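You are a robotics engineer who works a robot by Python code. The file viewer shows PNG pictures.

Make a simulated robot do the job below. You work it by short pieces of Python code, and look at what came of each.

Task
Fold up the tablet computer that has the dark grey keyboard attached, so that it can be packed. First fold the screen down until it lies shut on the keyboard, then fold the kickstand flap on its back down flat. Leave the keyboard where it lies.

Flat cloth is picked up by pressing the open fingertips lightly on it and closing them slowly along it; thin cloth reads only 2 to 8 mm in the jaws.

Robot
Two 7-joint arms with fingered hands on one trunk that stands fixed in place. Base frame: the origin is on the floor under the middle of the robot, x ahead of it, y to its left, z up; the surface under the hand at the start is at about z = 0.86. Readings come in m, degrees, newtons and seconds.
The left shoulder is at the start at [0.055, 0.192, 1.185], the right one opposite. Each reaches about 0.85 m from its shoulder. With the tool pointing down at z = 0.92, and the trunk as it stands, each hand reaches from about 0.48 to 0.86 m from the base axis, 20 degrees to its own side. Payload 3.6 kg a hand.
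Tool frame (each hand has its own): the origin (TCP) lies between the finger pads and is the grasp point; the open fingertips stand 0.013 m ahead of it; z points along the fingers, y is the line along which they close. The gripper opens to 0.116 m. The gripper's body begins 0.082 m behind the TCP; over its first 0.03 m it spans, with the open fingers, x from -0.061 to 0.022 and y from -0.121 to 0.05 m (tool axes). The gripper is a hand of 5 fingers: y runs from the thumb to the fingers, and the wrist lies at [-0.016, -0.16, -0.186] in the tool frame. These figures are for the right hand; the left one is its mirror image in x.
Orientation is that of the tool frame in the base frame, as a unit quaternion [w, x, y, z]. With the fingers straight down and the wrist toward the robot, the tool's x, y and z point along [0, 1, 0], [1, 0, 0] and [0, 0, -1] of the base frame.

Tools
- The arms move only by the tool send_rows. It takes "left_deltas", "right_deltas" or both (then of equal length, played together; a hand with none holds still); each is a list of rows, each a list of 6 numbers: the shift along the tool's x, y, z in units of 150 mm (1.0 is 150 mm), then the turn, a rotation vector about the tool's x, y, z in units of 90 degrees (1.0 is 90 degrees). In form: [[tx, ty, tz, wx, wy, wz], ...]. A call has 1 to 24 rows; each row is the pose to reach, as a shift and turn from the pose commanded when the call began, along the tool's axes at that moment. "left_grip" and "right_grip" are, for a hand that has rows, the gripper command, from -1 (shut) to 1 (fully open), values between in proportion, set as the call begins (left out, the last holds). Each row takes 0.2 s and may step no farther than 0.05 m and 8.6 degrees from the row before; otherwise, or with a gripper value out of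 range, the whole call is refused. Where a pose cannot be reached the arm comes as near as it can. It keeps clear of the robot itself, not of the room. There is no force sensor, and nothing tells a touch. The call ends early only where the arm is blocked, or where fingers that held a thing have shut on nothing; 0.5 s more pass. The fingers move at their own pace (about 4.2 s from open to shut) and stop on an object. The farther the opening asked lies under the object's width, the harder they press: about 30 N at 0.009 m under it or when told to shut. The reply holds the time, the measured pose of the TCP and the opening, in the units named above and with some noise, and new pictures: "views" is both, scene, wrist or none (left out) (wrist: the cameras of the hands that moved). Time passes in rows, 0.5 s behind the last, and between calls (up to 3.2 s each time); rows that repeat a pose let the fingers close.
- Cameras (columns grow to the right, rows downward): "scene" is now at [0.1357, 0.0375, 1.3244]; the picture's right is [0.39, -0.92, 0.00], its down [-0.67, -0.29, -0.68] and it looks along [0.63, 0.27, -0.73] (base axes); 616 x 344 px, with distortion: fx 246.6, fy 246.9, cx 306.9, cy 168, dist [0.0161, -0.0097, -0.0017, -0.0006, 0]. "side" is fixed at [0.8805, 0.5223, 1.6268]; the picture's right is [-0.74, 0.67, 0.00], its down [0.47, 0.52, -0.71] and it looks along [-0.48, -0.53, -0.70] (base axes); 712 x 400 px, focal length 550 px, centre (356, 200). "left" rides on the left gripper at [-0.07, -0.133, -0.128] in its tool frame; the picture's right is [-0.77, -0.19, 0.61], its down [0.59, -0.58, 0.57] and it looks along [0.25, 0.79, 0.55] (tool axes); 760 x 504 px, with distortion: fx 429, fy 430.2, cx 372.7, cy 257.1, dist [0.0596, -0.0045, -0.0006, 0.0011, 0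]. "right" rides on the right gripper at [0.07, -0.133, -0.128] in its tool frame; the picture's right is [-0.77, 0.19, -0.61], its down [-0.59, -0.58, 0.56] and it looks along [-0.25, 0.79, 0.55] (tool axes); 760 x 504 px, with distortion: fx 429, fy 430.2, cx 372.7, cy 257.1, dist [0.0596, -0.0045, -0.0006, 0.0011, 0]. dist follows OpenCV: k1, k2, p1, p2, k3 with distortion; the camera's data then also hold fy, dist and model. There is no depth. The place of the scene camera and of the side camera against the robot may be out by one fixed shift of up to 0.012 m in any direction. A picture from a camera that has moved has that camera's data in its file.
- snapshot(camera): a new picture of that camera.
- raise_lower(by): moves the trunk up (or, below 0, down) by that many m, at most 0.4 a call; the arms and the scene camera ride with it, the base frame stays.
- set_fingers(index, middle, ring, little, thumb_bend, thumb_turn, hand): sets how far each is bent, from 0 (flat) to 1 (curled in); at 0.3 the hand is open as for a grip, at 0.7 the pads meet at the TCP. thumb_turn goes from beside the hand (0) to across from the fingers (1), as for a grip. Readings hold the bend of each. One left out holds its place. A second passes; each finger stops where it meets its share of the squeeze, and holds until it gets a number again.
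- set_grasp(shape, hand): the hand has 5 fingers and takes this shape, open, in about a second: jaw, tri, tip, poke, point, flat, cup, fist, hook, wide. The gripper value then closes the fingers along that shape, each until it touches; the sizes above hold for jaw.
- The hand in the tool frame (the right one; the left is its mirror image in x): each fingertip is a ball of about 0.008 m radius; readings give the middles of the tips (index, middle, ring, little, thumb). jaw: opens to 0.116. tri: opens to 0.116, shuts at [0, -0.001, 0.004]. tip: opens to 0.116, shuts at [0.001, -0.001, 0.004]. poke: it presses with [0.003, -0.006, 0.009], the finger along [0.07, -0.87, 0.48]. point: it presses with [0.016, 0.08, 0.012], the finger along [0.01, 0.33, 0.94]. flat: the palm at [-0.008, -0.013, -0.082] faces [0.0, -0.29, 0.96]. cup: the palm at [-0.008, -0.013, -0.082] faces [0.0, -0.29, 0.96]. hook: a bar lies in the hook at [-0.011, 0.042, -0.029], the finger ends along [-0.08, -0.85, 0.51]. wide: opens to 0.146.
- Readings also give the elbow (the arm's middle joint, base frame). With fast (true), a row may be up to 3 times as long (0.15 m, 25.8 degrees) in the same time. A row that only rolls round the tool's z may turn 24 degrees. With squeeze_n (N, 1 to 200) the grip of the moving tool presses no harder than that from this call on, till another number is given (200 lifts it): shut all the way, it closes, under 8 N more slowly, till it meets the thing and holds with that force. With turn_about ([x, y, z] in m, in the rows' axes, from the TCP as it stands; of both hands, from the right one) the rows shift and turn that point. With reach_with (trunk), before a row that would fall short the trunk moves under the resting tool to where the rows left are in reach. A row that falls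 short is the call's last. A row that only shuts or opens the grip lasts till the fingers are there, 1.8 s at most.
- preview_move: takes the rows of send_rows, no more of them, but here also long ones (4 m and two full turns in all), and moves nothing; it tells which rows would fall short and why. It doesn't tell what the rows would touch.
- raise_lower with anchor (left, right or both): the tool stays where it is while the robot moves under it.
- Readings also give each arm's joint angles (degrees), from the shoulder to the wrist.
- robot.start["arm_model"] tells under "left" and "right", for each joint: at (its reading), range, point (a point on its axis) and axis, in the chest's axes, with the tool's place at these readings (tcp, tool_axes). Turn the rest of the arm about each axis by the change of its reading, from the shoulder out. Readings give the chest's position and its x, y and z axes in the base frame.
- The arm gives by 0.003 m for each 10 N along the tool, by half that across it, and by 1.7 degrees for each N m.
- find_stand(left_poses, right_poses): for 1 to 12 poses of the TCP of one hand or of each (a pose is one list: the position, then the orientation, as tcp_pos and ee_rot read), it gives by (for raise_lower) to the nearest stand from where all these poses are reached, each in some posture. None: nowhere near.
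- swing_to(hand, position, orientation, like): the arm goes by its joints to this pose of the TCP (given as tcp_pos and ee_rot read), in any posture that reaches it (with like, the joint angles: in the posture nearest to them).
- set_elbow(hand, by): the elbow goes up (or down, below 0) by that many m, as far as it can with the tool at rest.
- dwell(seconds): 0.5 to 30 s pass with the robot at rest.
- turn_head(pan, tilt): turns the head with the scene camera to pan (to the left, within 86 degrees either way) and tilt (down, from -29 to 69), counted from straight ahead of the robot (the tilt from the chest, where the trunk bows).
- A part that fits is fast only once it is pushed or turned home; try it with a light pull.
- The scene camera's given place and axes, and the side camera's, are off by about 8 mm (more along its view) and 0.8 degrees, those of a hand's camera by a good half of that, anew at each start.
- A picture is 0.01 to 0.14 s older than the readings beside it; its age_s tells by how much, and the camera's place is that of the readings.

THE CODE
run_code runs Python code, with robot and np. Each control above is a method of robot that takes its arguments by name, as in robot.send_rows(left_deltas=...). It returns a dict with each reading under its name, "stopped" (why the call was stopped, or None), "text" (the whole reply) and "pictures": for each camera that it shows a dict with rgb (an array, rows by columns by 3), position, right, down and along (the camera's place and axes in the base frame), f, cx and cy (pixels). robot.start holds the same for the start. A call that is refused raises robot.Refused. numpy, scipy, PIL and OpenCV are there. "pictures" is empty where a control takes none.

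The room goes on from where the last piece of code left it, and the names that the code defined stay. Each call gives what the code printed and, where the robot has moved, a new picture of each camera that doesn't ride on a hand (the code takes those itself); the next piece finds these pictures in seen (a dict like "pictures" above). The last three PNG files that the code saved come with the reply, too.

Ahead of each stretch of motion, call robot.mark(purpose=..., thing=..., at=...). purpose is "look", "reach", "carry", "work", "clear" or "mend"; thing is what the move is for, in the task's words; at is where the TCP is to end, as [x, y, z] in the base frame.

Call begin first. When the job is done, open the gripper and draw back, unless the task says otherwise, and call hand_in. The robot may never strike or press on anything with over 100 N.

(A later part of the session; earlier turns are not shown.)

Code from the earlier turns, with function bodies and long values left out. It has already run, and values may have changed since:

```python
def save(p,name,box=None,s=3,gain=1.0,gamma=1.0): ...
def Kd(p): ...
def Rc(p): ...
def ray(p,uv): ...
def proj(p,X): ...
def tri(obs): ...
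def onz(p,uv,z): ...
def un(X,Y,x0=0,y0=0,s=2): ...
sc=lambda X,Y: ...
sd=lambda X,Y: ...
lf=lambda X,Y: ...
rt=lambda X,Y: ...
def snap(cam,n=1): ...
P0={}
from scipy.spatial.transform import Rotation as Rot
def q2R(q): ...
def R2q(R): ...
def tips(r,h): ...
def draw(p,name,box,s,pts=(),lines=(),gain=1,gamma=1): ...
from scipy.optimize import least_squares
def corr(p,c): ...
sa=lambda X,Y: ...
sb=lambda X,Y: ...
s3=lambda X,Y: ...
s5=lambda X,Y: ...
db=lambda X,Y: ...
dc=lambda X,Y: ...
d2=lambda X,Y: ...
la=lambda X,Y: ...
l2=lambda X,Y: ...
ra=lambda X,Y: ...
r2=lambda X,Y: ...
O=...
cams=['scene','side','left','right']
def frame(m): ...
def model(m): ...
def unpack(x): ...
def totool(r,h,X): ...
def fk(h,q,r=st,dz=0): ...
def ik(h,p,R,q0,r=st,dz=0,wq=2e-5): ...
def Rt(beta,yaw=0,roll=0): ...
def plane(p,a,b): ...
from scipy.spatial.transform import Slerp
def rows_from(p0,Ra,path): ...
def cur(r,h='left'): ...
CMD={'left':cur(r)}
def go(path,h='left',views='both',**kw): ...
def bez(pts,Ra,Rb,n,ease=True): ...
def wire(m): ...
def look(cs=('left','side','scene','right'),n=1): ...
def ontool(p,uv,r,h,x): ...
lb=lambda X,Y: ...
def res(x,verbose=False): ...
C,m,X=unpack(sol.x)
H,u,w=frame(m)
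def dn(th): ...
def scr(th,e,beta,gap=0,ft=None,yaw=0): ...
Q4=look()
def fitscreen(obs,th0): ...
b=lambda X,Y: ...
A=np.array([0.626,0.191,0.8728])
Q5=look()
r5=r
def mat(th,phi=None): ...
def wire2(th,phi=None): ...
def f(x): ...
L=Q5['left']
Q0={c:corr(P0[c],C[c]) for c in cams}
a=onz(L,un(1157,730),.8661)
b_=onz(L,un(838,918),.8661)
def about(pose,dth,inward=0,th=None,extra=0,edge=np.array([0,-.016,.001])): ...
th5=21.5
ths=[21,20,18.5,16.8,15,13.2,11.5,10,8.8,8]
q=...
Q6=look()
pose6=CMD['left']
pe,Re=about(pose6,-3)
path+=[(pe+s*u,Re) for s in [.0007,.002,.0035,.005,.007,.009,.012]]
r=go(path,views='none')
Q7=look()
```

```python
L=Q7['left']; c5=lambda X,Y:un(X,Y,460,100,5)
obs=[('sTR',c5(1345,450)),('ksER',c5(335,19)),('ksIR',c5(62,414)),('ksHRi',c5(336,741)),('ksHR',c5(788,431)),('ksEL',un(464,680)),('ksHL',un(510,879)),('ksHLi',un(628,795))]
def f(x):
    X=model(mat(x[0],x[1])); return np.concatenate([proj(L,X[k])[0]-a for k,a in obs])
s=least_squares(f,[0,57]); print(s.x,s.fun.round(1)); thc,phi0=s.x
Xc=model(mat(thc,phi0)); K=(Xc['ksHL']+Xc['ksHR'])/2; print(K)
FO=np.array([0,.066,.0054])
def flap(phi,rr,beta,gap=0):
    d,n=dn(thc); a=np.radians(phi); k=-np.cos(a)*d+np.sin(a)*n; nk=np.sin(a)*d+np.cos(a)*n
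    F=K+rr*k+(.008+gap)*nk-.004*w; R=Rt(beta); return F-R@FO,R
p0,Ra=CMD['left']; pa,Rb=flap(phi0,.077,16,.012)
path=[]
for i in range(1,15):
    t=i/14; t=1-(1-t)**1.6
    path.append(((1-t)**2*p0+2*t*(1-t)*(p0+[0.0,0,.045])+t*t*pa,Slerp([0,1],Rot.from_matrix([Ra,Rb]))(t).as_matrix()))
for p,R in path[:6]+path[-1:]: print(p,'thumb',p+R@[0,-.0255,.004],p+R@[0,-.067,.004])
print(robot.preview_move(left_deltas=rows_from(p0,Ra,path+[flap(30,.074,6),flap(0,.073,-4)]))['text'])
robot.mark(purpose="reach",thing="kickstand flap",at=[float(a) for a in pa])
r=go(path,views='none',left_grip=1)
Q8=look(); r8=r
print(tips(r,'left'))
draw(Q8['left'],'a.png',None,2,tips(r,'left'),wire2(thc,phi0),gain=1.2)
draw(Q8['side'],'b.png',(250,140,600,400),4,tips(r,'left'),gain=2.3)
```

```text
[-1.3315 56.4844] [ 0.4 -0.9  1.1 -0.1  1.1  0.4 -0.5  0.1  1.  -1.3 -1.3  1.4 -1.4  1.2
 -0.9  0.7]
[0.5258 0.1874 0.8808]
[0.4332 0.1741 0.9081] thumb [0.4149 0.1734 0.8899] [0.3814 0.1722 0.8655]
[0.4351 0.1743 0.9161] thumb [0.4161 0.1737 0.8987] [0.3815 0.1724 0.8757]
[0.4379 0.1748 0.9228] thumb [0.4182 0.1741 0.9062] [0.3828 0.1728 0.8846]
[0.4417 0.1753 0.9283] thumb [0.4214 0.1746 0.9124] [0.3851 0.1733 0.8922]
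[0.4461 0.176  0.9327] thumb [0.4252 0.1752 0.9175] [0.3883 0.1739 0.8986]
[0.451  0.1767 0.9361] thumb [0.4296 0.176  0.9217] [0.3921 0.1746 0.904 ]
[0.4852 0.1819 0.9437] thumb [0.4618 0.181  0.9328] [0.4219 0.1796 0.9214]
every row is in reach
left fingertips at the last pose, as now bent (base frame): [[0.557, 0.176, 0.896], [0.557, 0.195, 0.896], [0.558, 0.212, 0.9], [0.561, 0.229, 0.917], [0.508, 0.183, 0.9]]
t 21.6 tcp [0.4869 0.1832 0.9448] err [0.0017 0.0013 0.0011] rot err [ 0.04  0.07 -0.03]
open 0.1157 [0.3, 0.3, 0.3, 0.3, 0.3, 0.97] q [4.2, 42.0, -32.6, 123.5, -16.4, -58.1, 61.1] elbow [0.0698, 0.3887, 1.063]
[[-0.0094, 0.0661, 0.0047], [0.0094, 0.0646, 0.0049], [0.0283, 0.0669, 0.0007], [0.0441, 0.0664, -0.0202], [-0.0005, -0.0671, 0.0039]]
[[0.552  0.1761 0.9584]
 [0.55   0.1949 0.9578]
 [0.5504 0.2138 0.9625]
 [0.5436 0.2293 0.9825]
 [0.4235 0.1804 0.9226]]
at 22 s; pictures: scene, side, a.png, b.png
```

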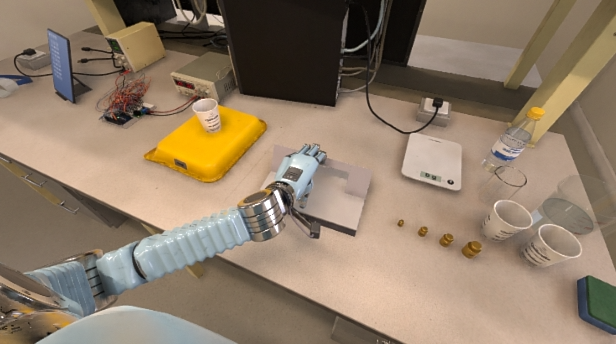

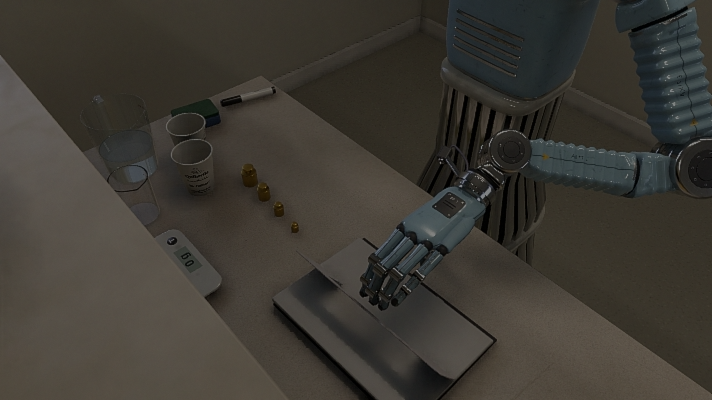

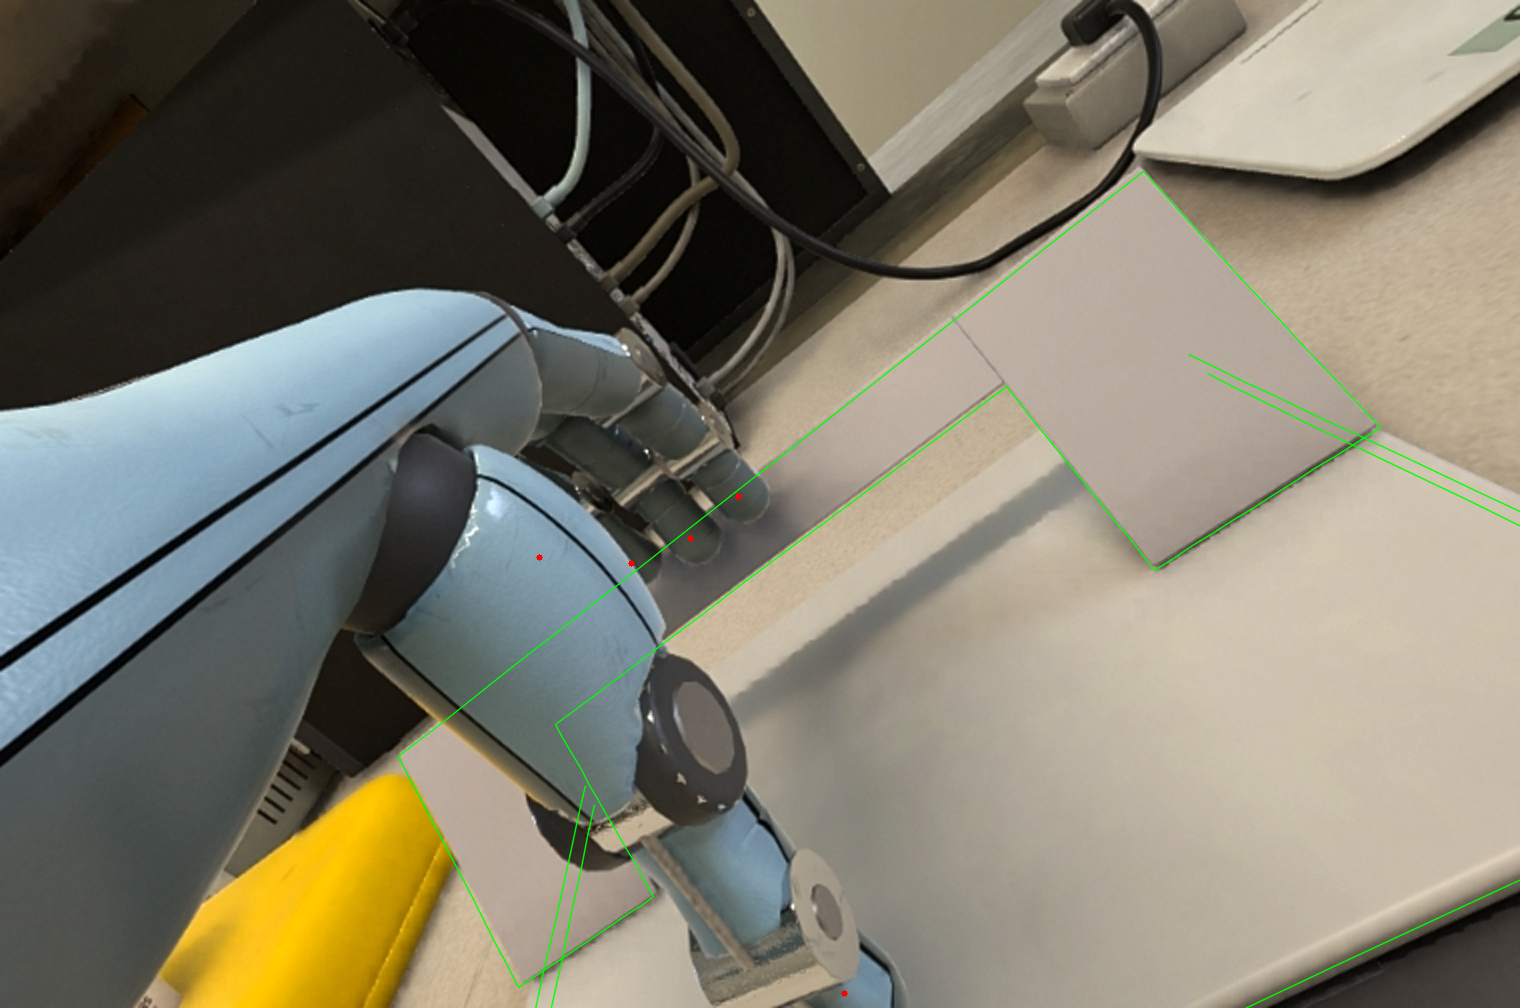

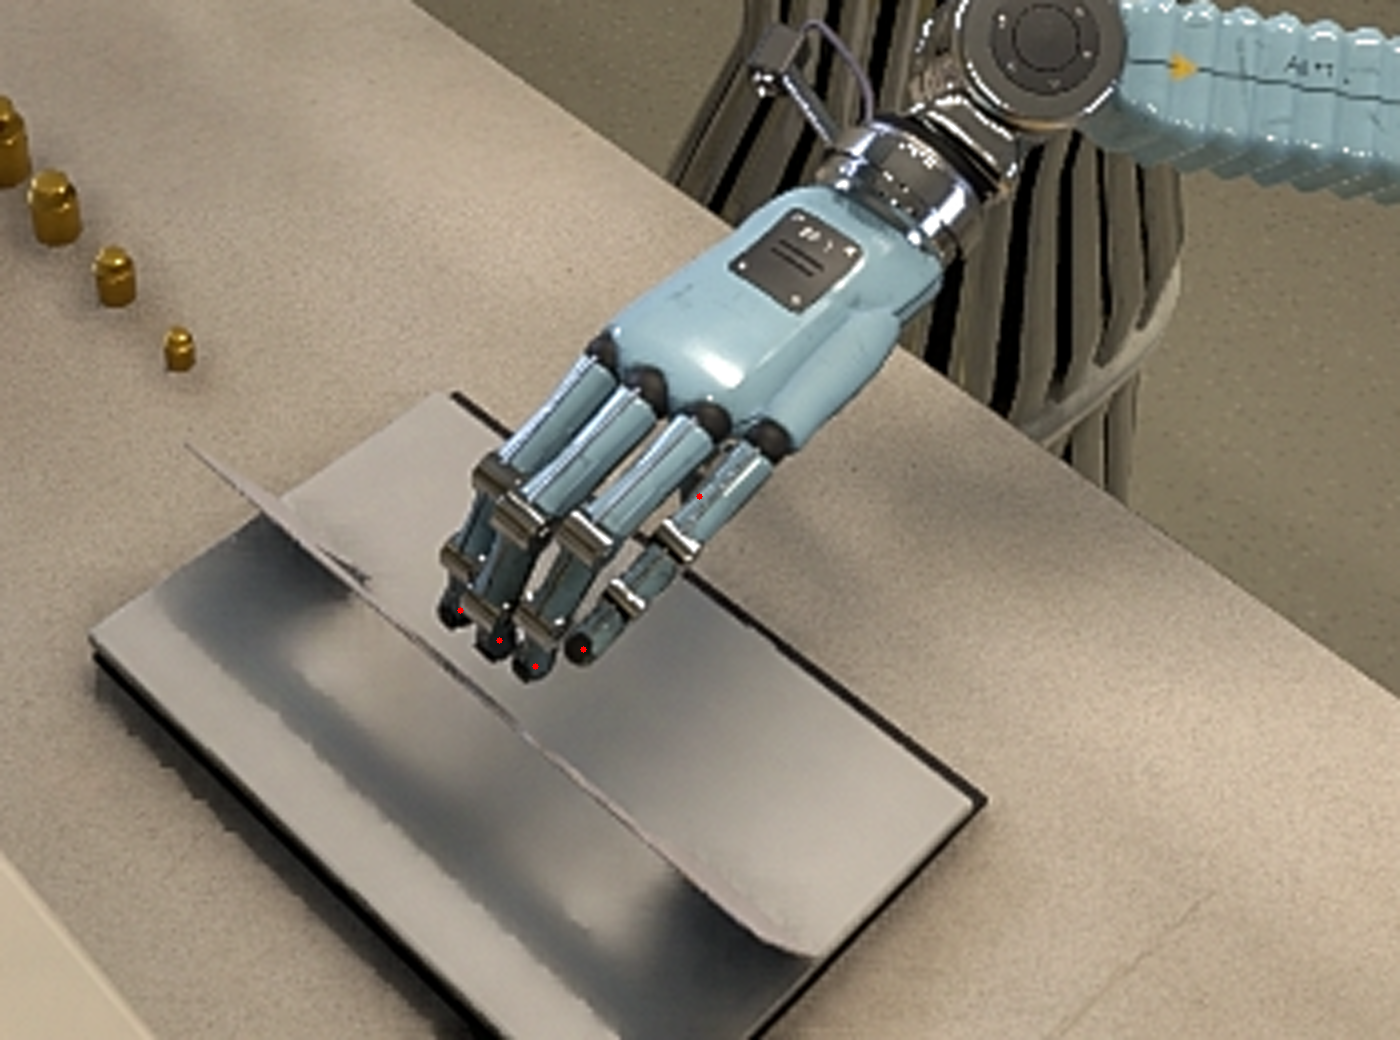

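```python
path=[flap(phi0,.0765,15.5,.008),flap(phi0,.076,15,.003),flap(55,.0755,14),flap(51.5,.0745,13),flap(48,.0735,12),flap(44.5,.0727,11),flap(42,.072,10.5)]
robot.mark(purpose="work",thing="kickstand flap",at=[float(a) for a in path[-1][0]])
r=go(path,views='none')
Q9=look(); r9=r
print(tips(r,'left'))
draw(Q9['left'],'a.png',None,2,tips(r,'left'),wire2(thc,42),gain=1.2)
draw(Q9['side'],'b.png',(250,140,600,400),4,tips(r,'left'),wire2(thc,42),gain=2.3)
```

```text
t 23.5 tcp [0.5071 0.181  0.9329] err [ 0.0001 -0.0017  0.0035] rot err [-0.09 -0.62 -0.05]
open 0.1159 [0.3, 0.3, 0.3, 0.3, 0.3, 0.97] q [10.0, 41.8, -33.0, 118.5, -7.9, -60.0, 58.3] elbow [0.1005, 0.386, 1.0661]
[[-0.008, 0.0649, 0.0047], [0.0094, 0.0646, 0.0049], [0.0283, 0.0669, 0.0007], [0.0441, 0.0664, -0.0202], [-0.0005, -0.0671, 0.0039]]
[[0.5719 0.1753 0.9408]
 [0.5711 0.1927 0.9405]
 [0.5718 0.2116 0.9451]
 [0.5668 0.2273 0.9654]
 [0.4421 0.1782 0.9161]]
at 23 s; pictures: scene, side, a.png, b.png
```

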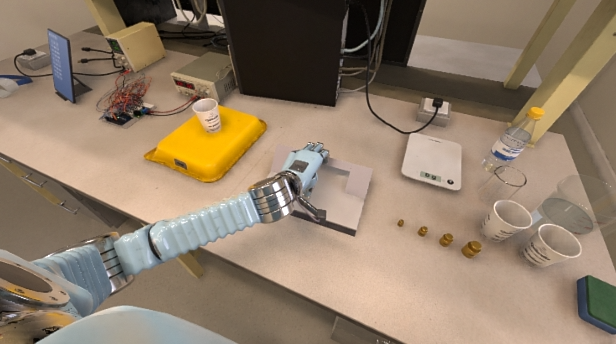

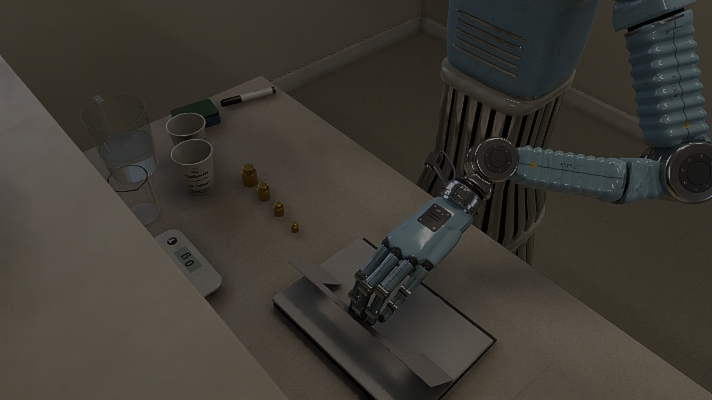

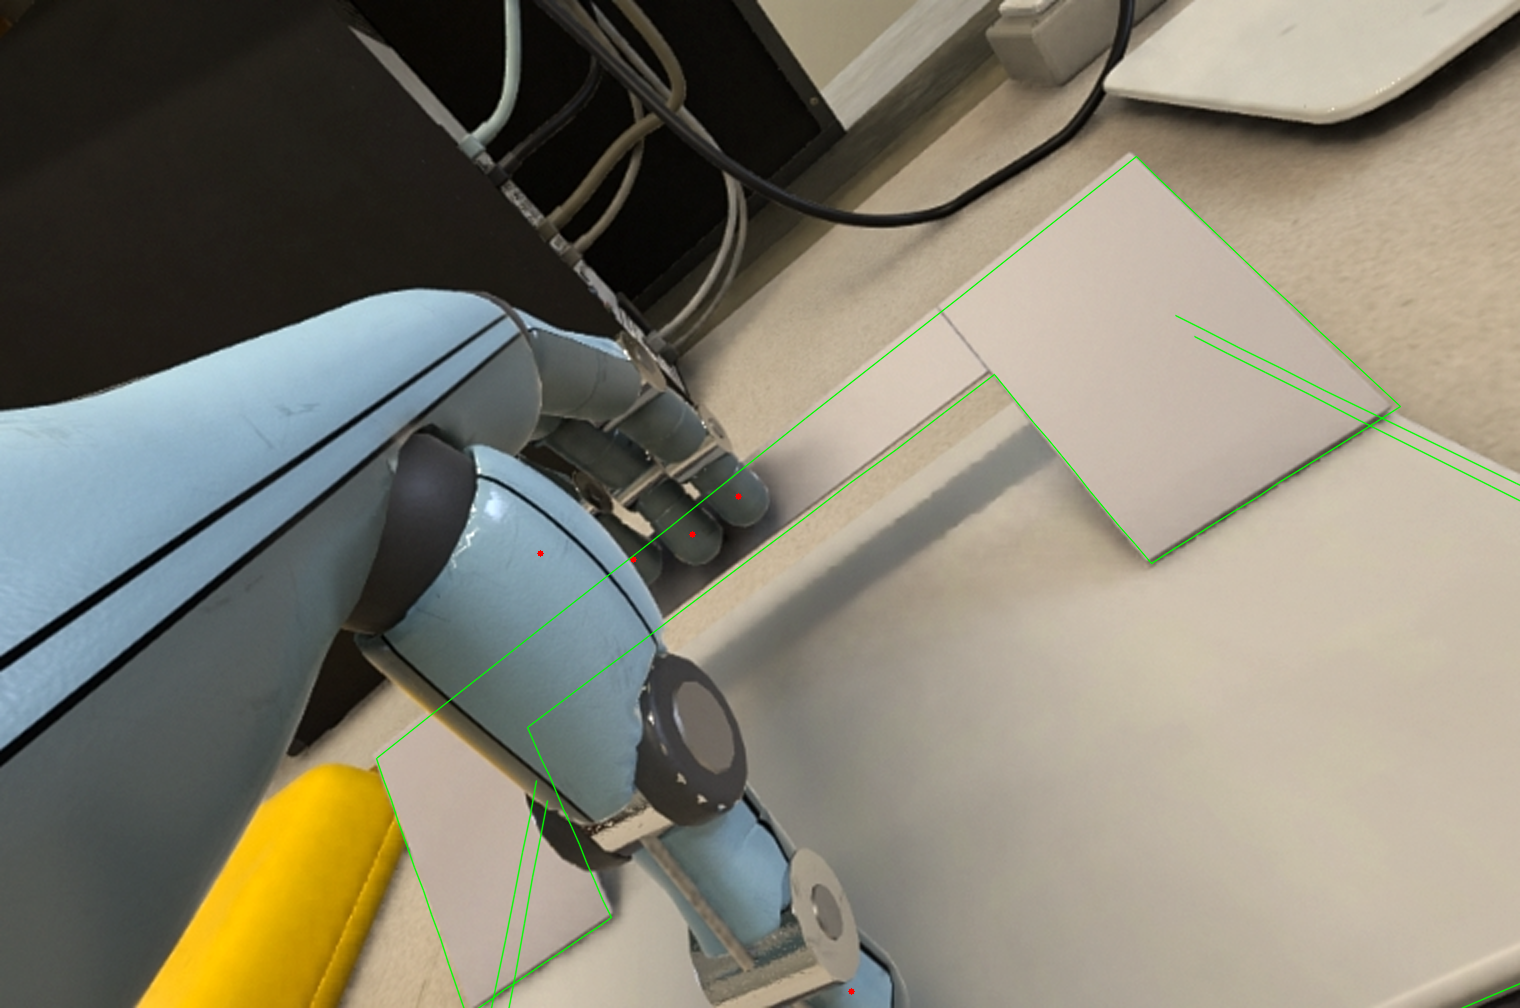

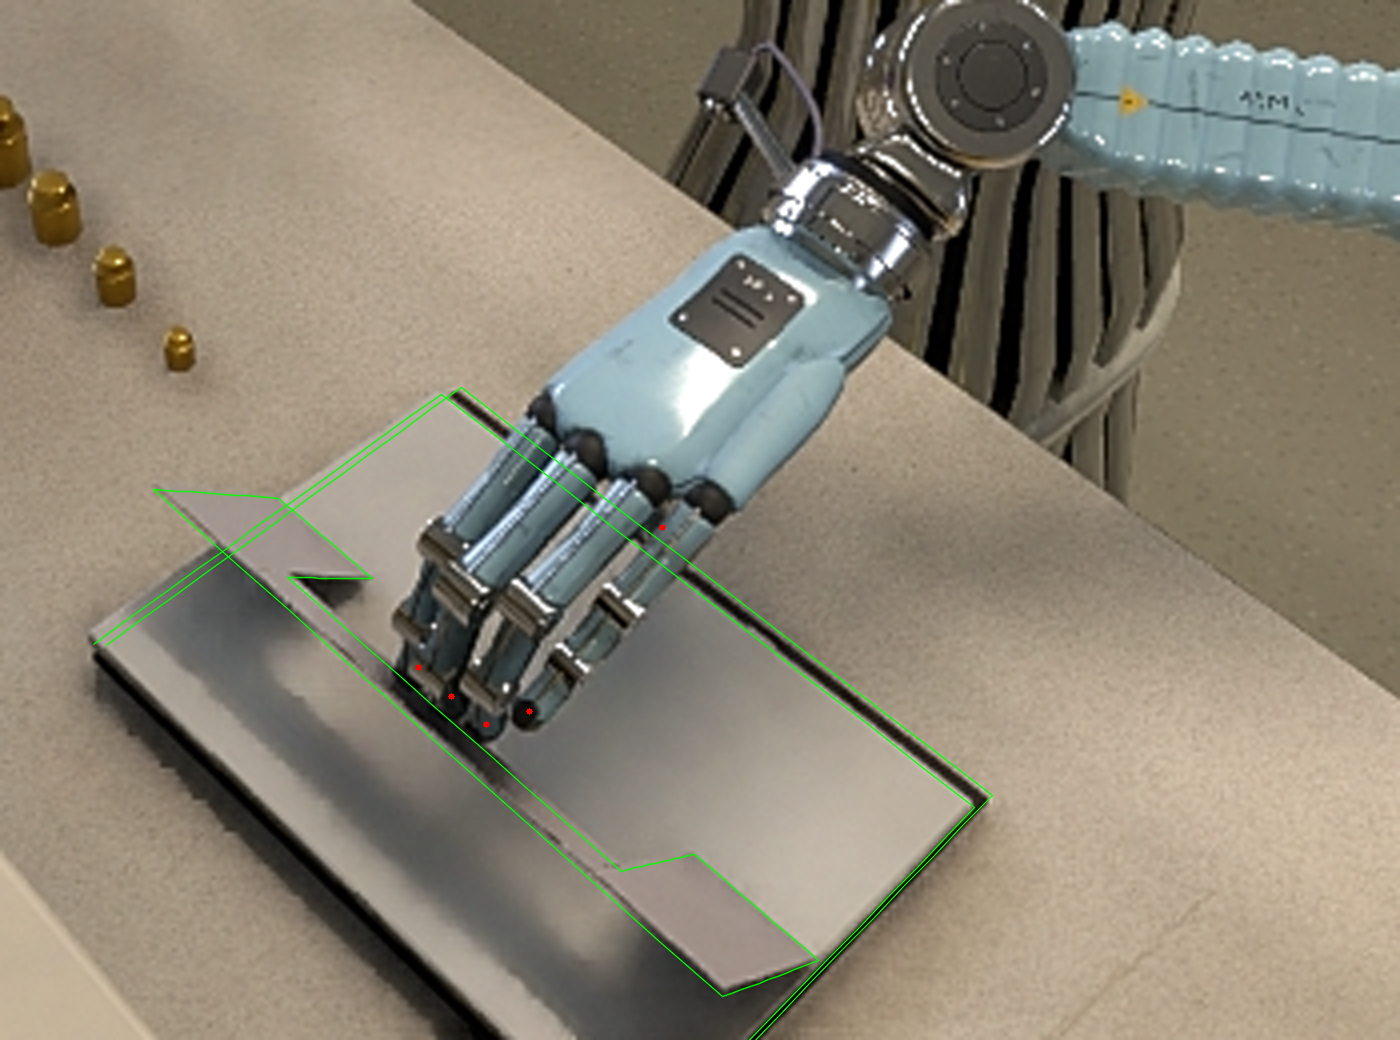

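```python
phs=[40,36,31,26,21,16,11.5,7.5,4,1.5,0]
path=[flap(a,np.interp(a,[0,42],[.0725,.072]),np.interp(a,[0,42],[-4,10.5]),np.interp(a,[0,10],[-.0025,0])) for a in phs]
robot.mark(purpose="work",thing="kickstand flap",at=[float(a) for a in path[-1][0]])
r=go(path,views='none')
Q10=look(); r10=r
print(tips(r,'left'))
draw(Q10['left'],'a.png',None,2,tips(r,'left'),wire2(thc,0)[2:],gain=1.2)
draw(Q10['side'],'b.png',(250,200,520,400),5,gain=2.3)
draw(Q10['left'],'c.png',(440,40,760,300),4,gain=1.1)
```

```text
t 25.8 tcp [0.5338 0.1826 0.9038] err [ 0.0009 -0.001   0.0058] rot err [ 0.   -1.   -0.21]
open 0.1156 [0.3, 0.3, 0.3, 0.3, 0.3, 0.97] q [22.1, 41.9, -35.1, 106.8, 12.2, -65.4, 51.6] elbow [0.1603, 0.3816, 1.0879]
[[-0.0088, 0.0658, 0.0049], [0.0098, 0.0654, 0.0042], [0.0283, 0.0669, 0.0007], [0.0441, 0.0664, -0.0202], [-0.0005, -0.0671, 0.0039]]
[[0.5995 0.1759 0.8955]
 [0.5985 0.1945 0.8962]
 [0.5996 0.2131 0.8996]
 [0.5997 0.2289 0.9205]
 [0.4666 0.1799 0.9034]]
at 26 s; pictures: scene, side, a.png, b.png, c.png
```

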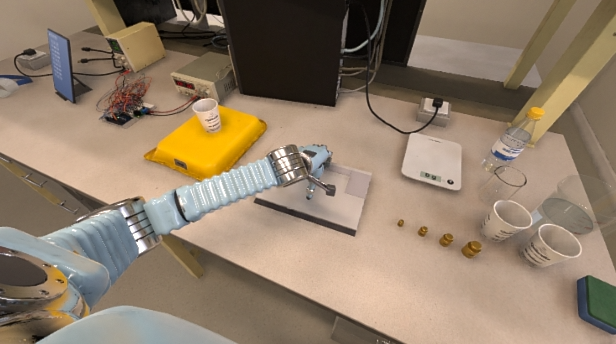

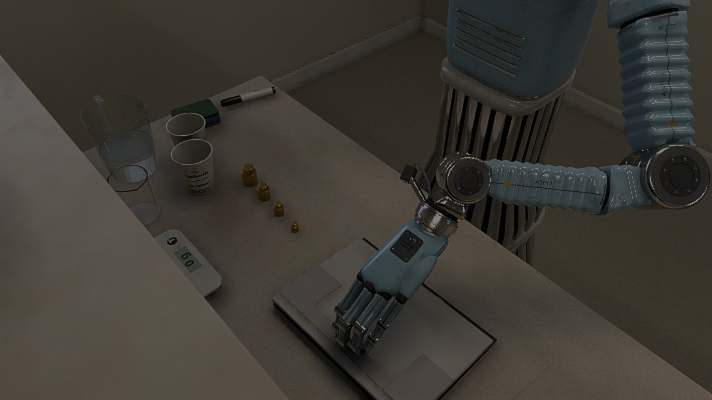

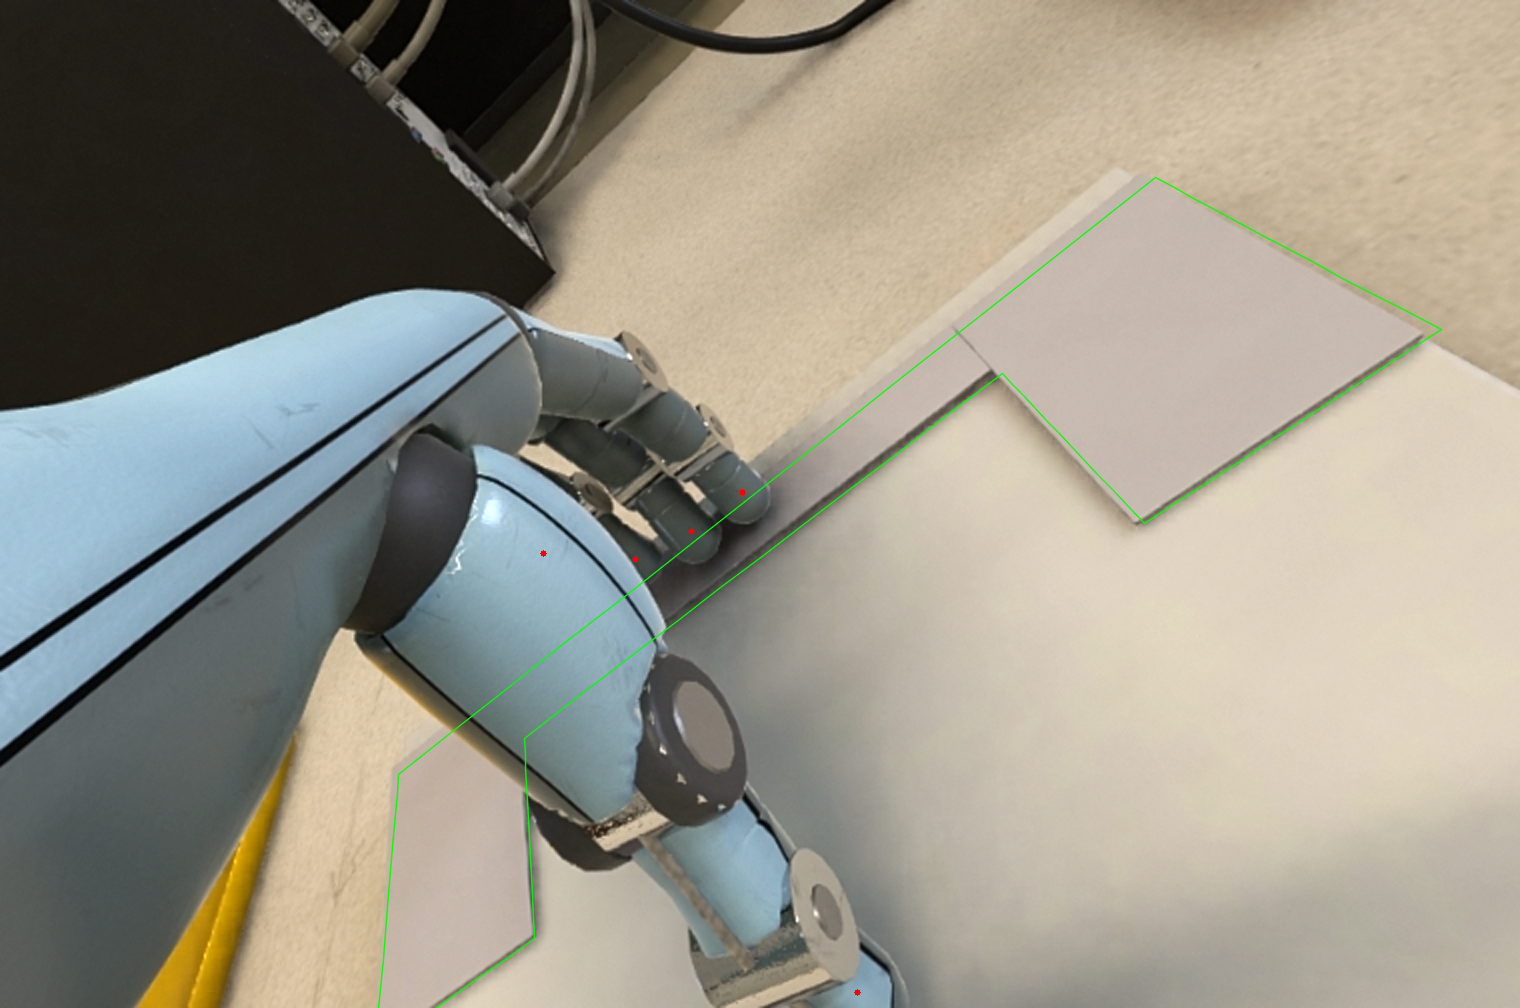

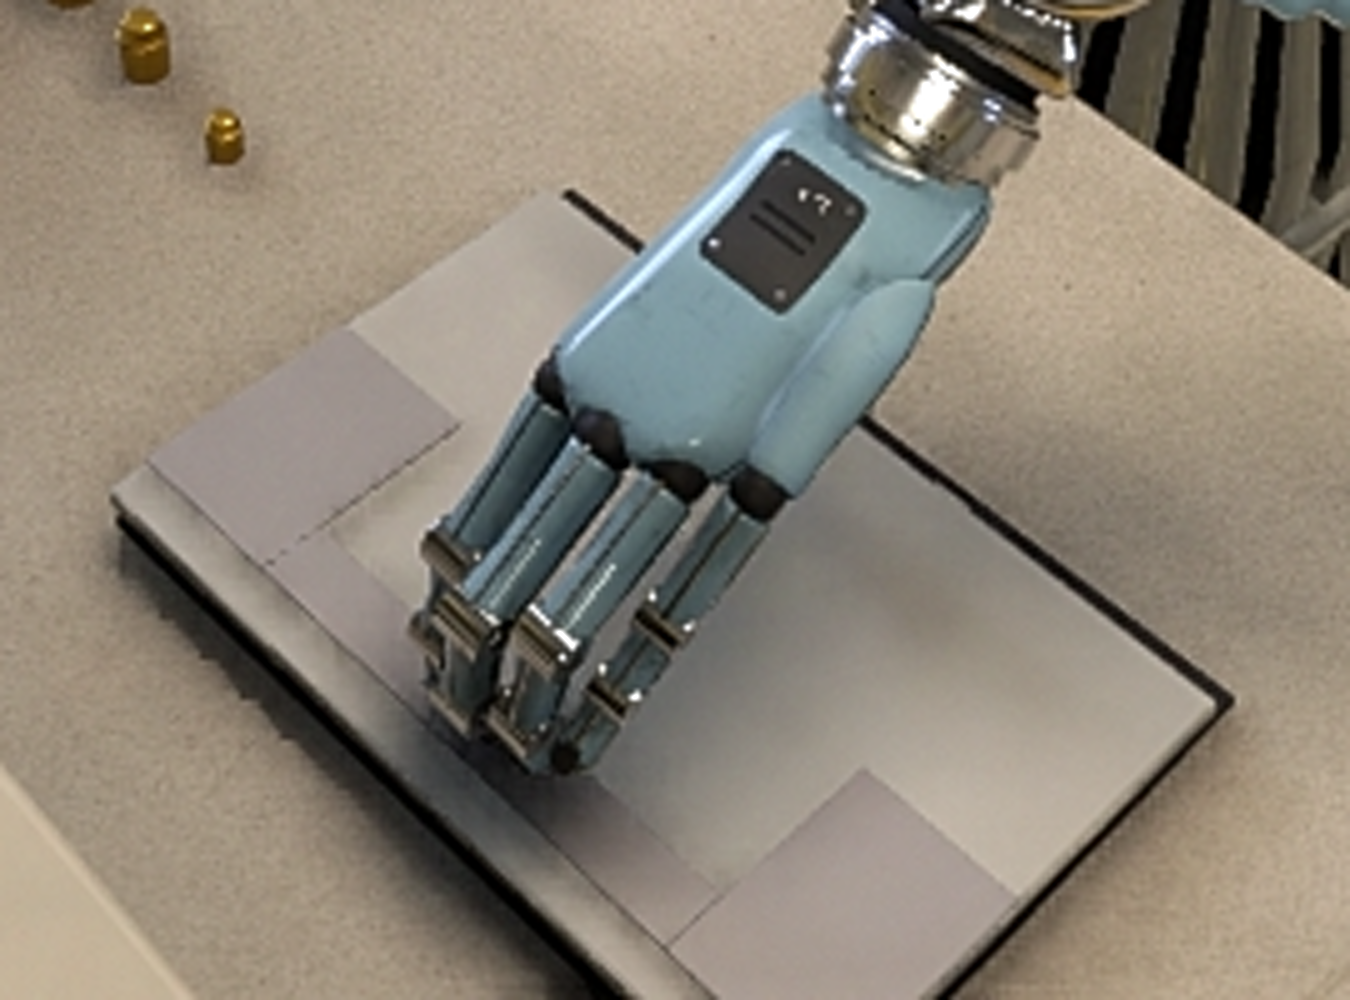

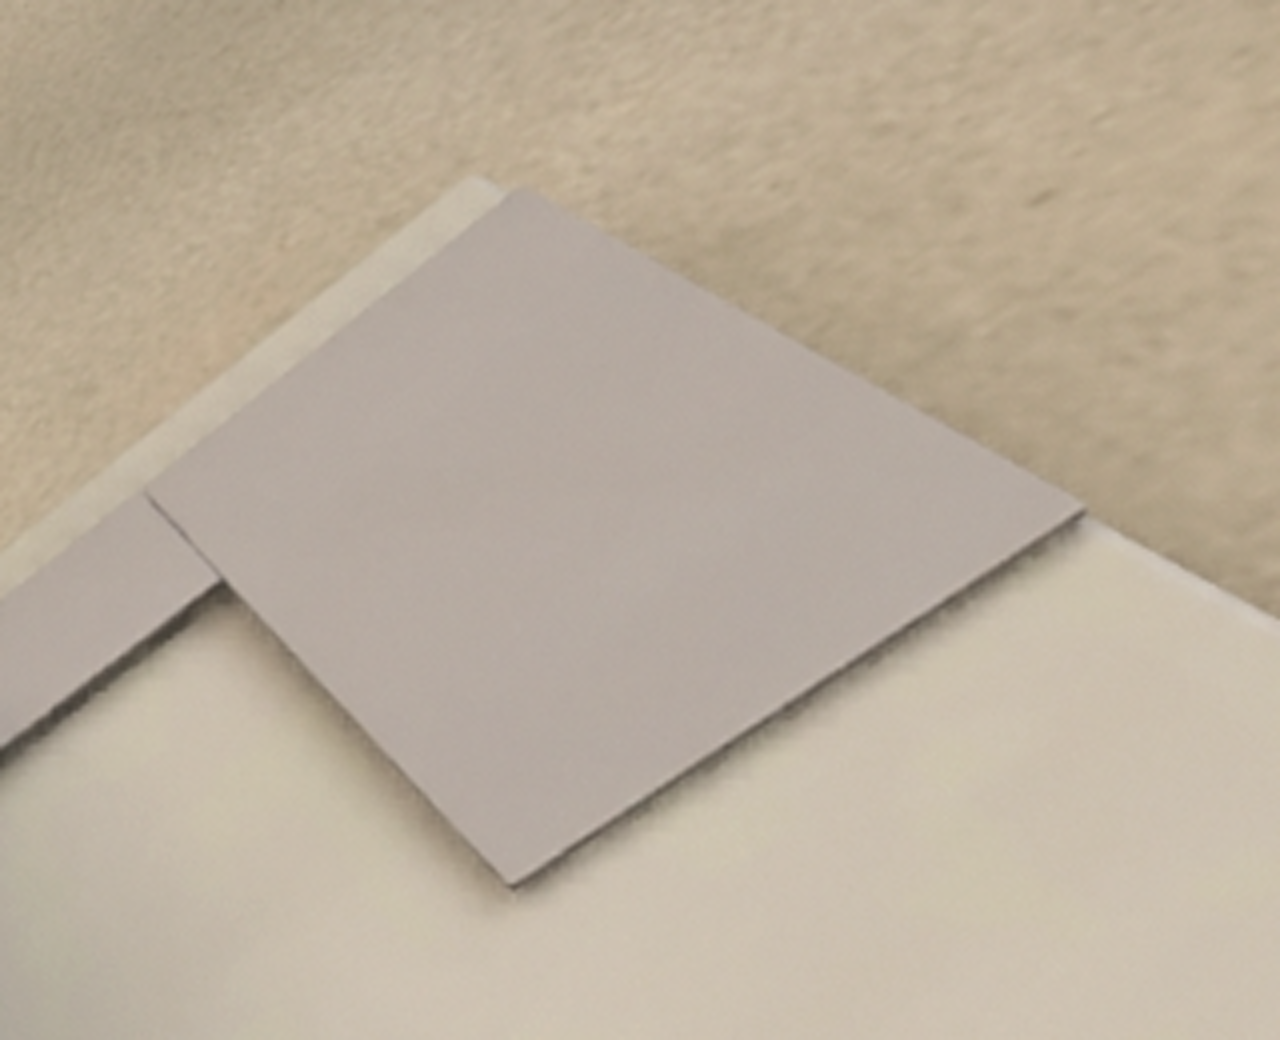

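```python
p0,Ra=CMD['left']
path=[(p0-[0,0,z],Rt(b)) for z,b in [(.0015,-4.3),(.0032,-4.7),(.004,-5)]]
robot.mark(purpose="work",thing="kickstand flap",at=[float(a) for a in path[-1][0]])
r=go(path,views='none')
Q11=look(); r11=r
print(tips(r,'left'))
draw(Q11['side'],'b.png',(250,200,520,400),5,gain=2.3)
draw(Q11['left'],'c.png',(440,40,760,300),4,gain=1.1)
```

```text
t 26.8 tcp [0.5339 0.1825 0.9034] err [ 0.001  -0.0011  0.0094] rot err [ 0.2  -1.83 -0.22]
open 0.1155 [0.3, 0.3, 0.3, 0.3, 0.3, 0.97] q [22.2, 41.8, -35.2, 106.5, 12.3, -65.4, 51.4] elbow [0.1628, 0.3807, 1.0882]
[[-0.0088, 0.0651, 0.0051], [0.0098, 0.0654, 0.0042], [0.0283, 0.0669, 0.0007], [0.0441, 0.0664, -0.0202], [-0.0005, -0.0671, 0.0039]]
[[0.5989 0.1758 0.8947]
 [0.5986 0.1944 0.8956]
 [0.5997 0.213  0.8991]
 [0.5998 0.2287 0.92  ]
 [0.4667 0.1798 0.9032]]
at 27 s; pictures: scene, side, b.png, c.png
```

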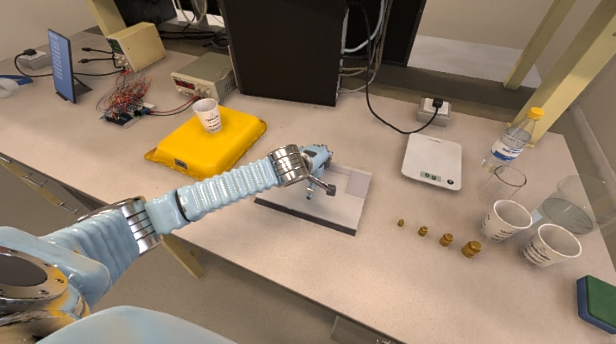

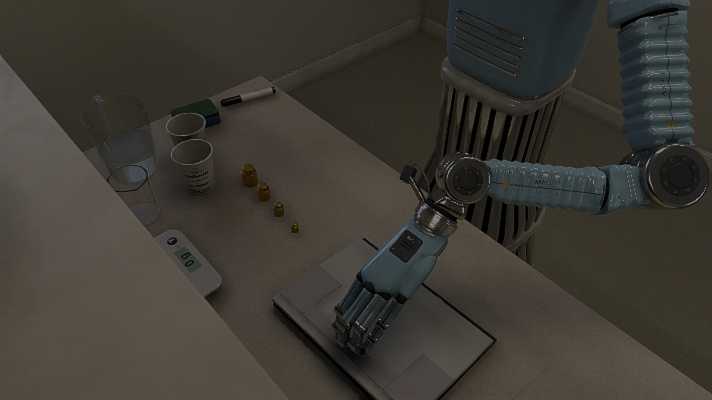

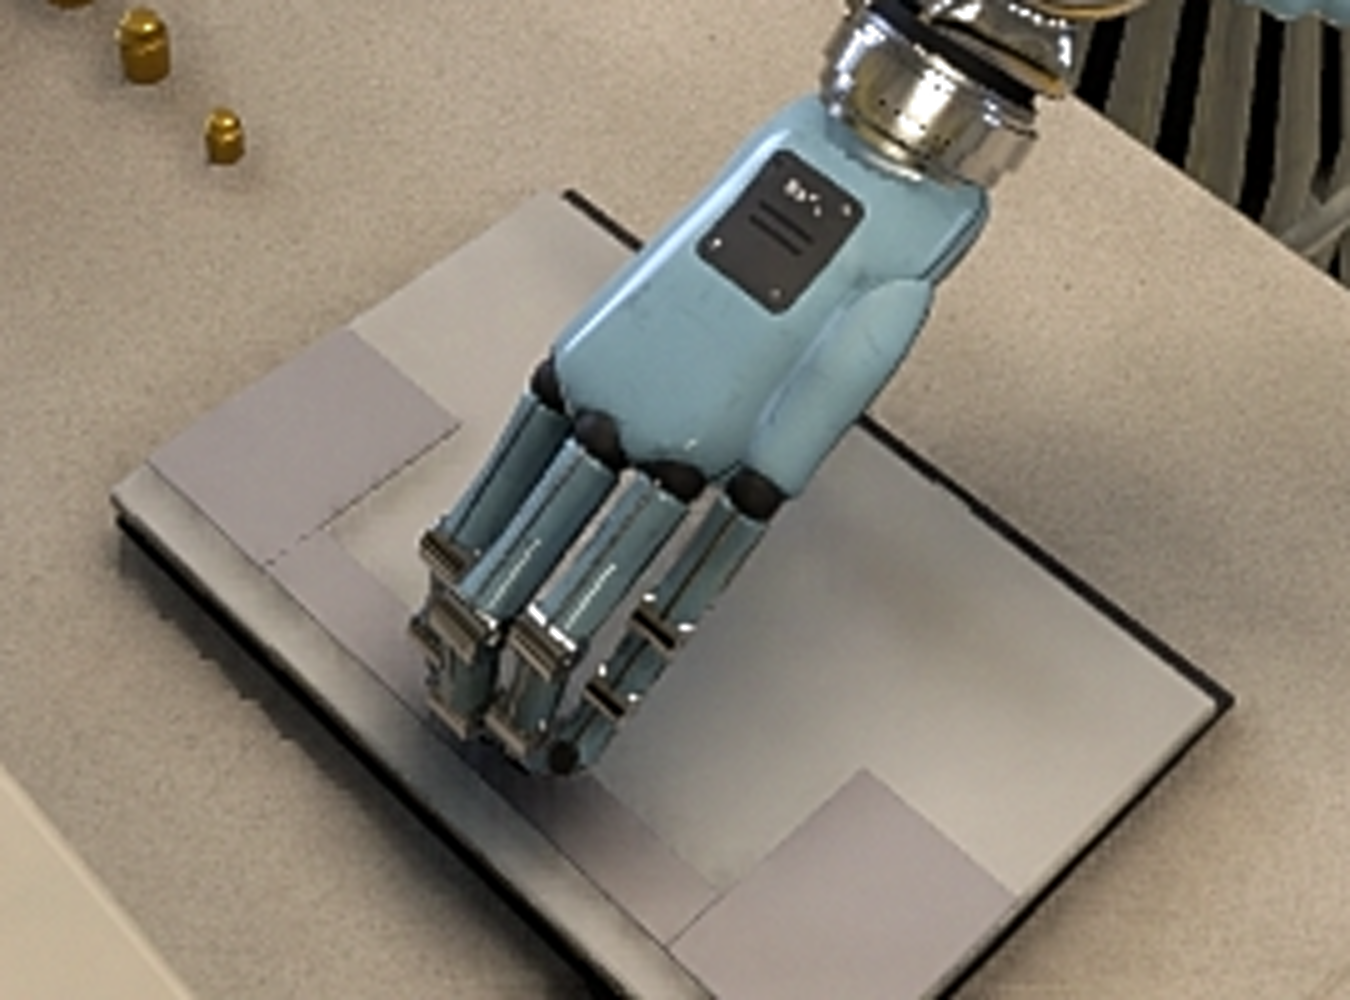

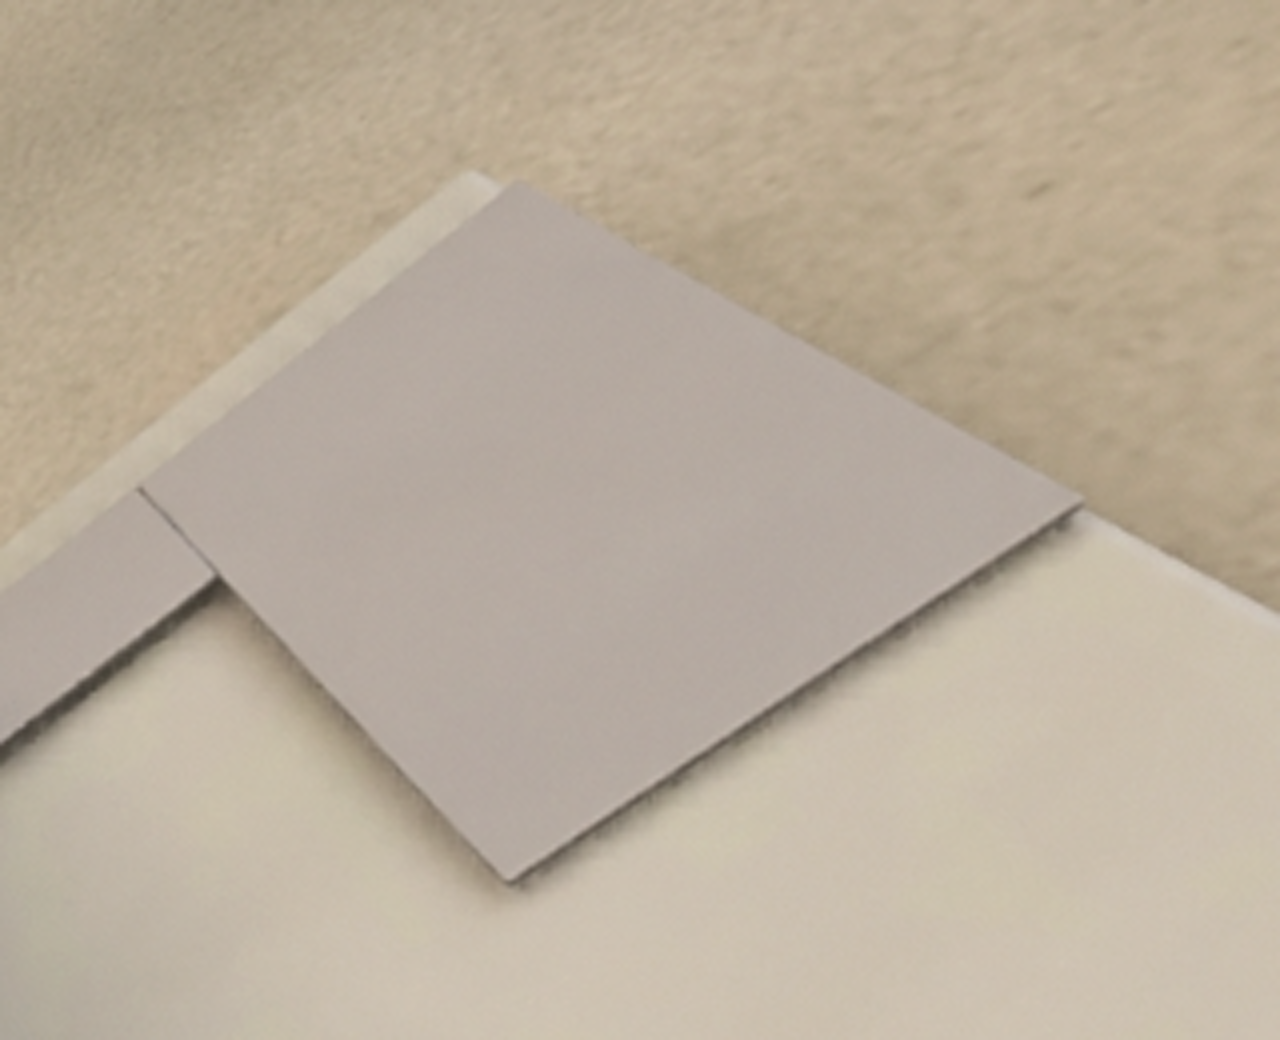

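```python
L=Q11['left']; c4=lambda X,Y:un(X,Y,440,40,4)
def onw(p,uv,wv):
    o,v=ray(p,uv); return o+v*(wv-(o-A)@w)/(v@w)
pts={k:onw(L,c4(*a),-m['W']/2) for k,a in dict(flapEnd=(524,180),flapHinge=(1084,503),tabBack=(477,170),tabMid=(1092,513),tabFront=(1278,612)).items()}
for k,v in pts.items(): print(k,v)
ang=lambda a,b:np.degrees(np.arctan2(a[2]-b[2],a[0]-b[0]))
print('flap',ang(pts['flapEnd'],pts['flapHinge']),'back',ang(pts['tabBack'],pts['tabFront']))
draw(L,'a.png',(530,70,760,210),7,gain=1.1,gamma=1.6)
```

```text
flapEnd [0.6225 0.0436 0.8822]
flapHinge [0.5358 0.0404 0.8761]
tabBack [0.6356 0.0441 0.8789]
tabMid [0.5351 0.0404 0.8752]
tabFront [0.5166 0.0397 0.8747]
flap 4.024531938290223 back 1.9826103633511865
at 27 s; pictures: a.png
```

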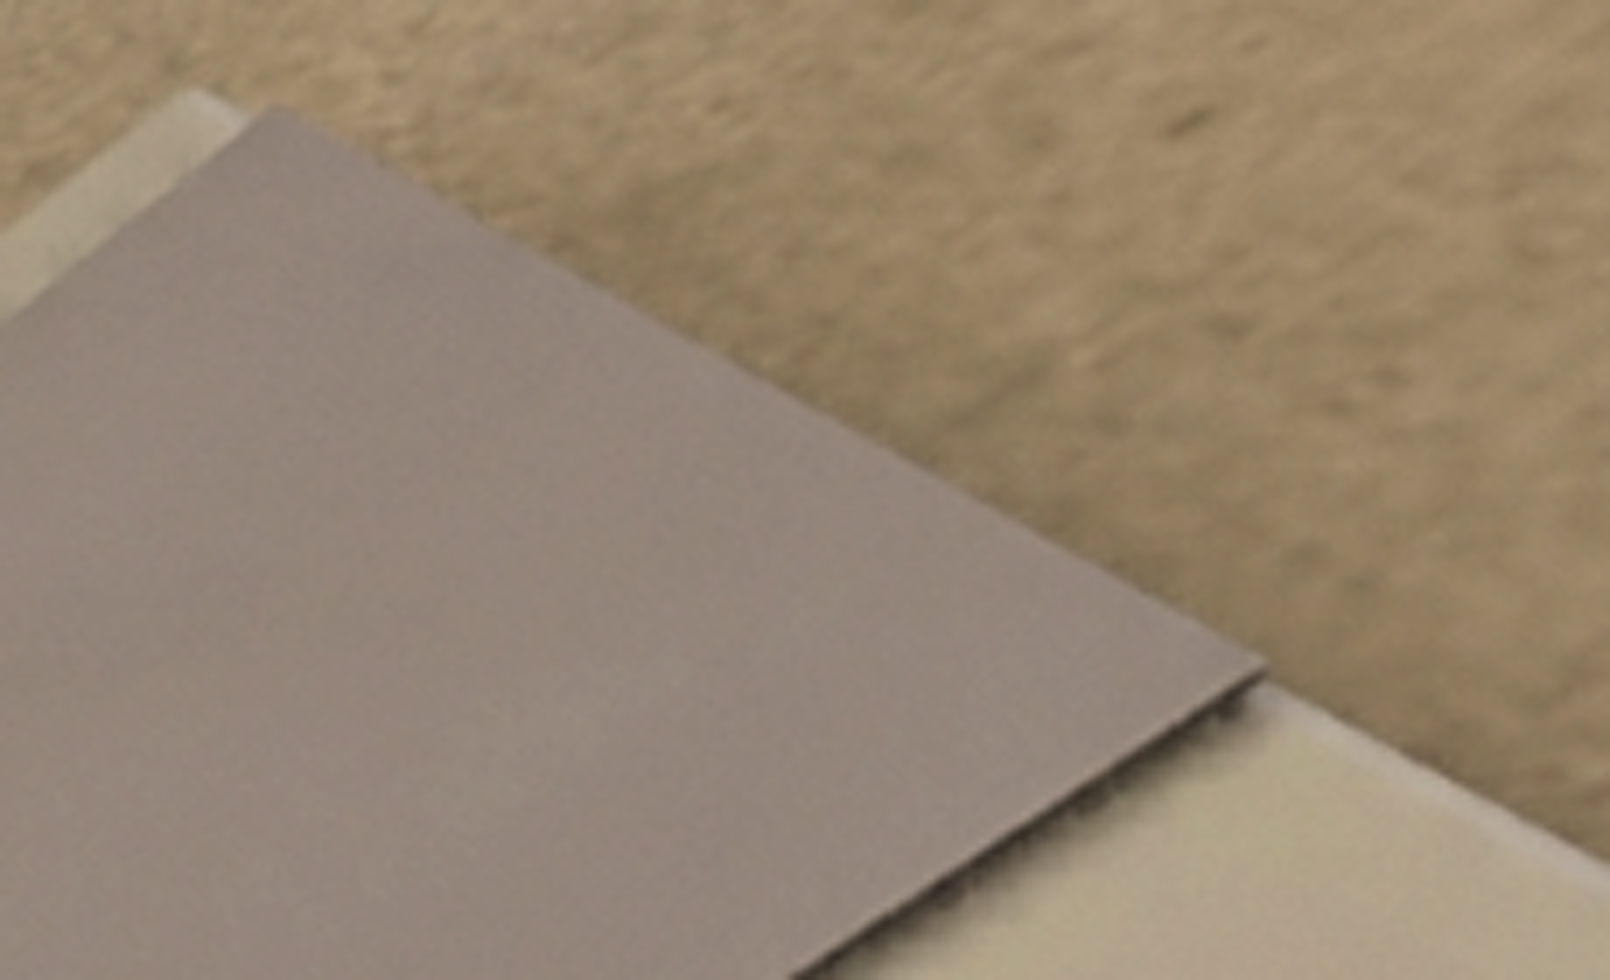

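```python
p0,Ra=CMD['left']; tgt=np.array([.48,.33,1.10])
path=bez([p0,p0+[0,0,.12],tgt],Ra,Rt(0),12)
print(robot.preview_move(left_deltas=rows_from(p0,Ra,path))['text'])
robot.mark(purpose="clear",thing="tablet computer",at=[float(a) for a in tgt])
r=go(path,views='none')
Q12=look()
draw(Q12['scene'],'a.png',(230,130,400,250),8,lines=wire(m)[:1])
draw(Q12['side'],'b.png',(250,200,520,400),5,gain=2.3)
draw(Q12['left'],'c.png',None,2,gain=1.1)
```

```text
every row is in reach
left fingertips at the last pose, as now bent (base frame): [[0.545, 0.323, 1.096], [0.544, 0.342, 1.097], [0.545, 0.361, 1.101], [0.544, 0.376, 1.121], [0.413, 0.328, 1.097]]
t 29.6 tcp [0.4801 0.3306 1.1005] err [0.0001 0.0006 0.0005] rot err [-0.16 -0.    0.19]
open 0.1161 [0.3, 0.3, 0.3, 0.3, 0.3, 0.97] q [7.4, 74.1, 0.2, 126.1, 49.0, -66.8, 42.8] elbow [0.0807, 0.4897, 1.2204]
[[-0.0088, 0.0651, 0.0051], [0.0103, 0.0658, 0.0047], [0.0283, 0.0669, 0.0007], [0.0441, 0.0664, -0.0202], [-0.0005, -0.0671, 0.0039]]
at 30 s; pictures: scene, side, a.png, b.png, c.png
```

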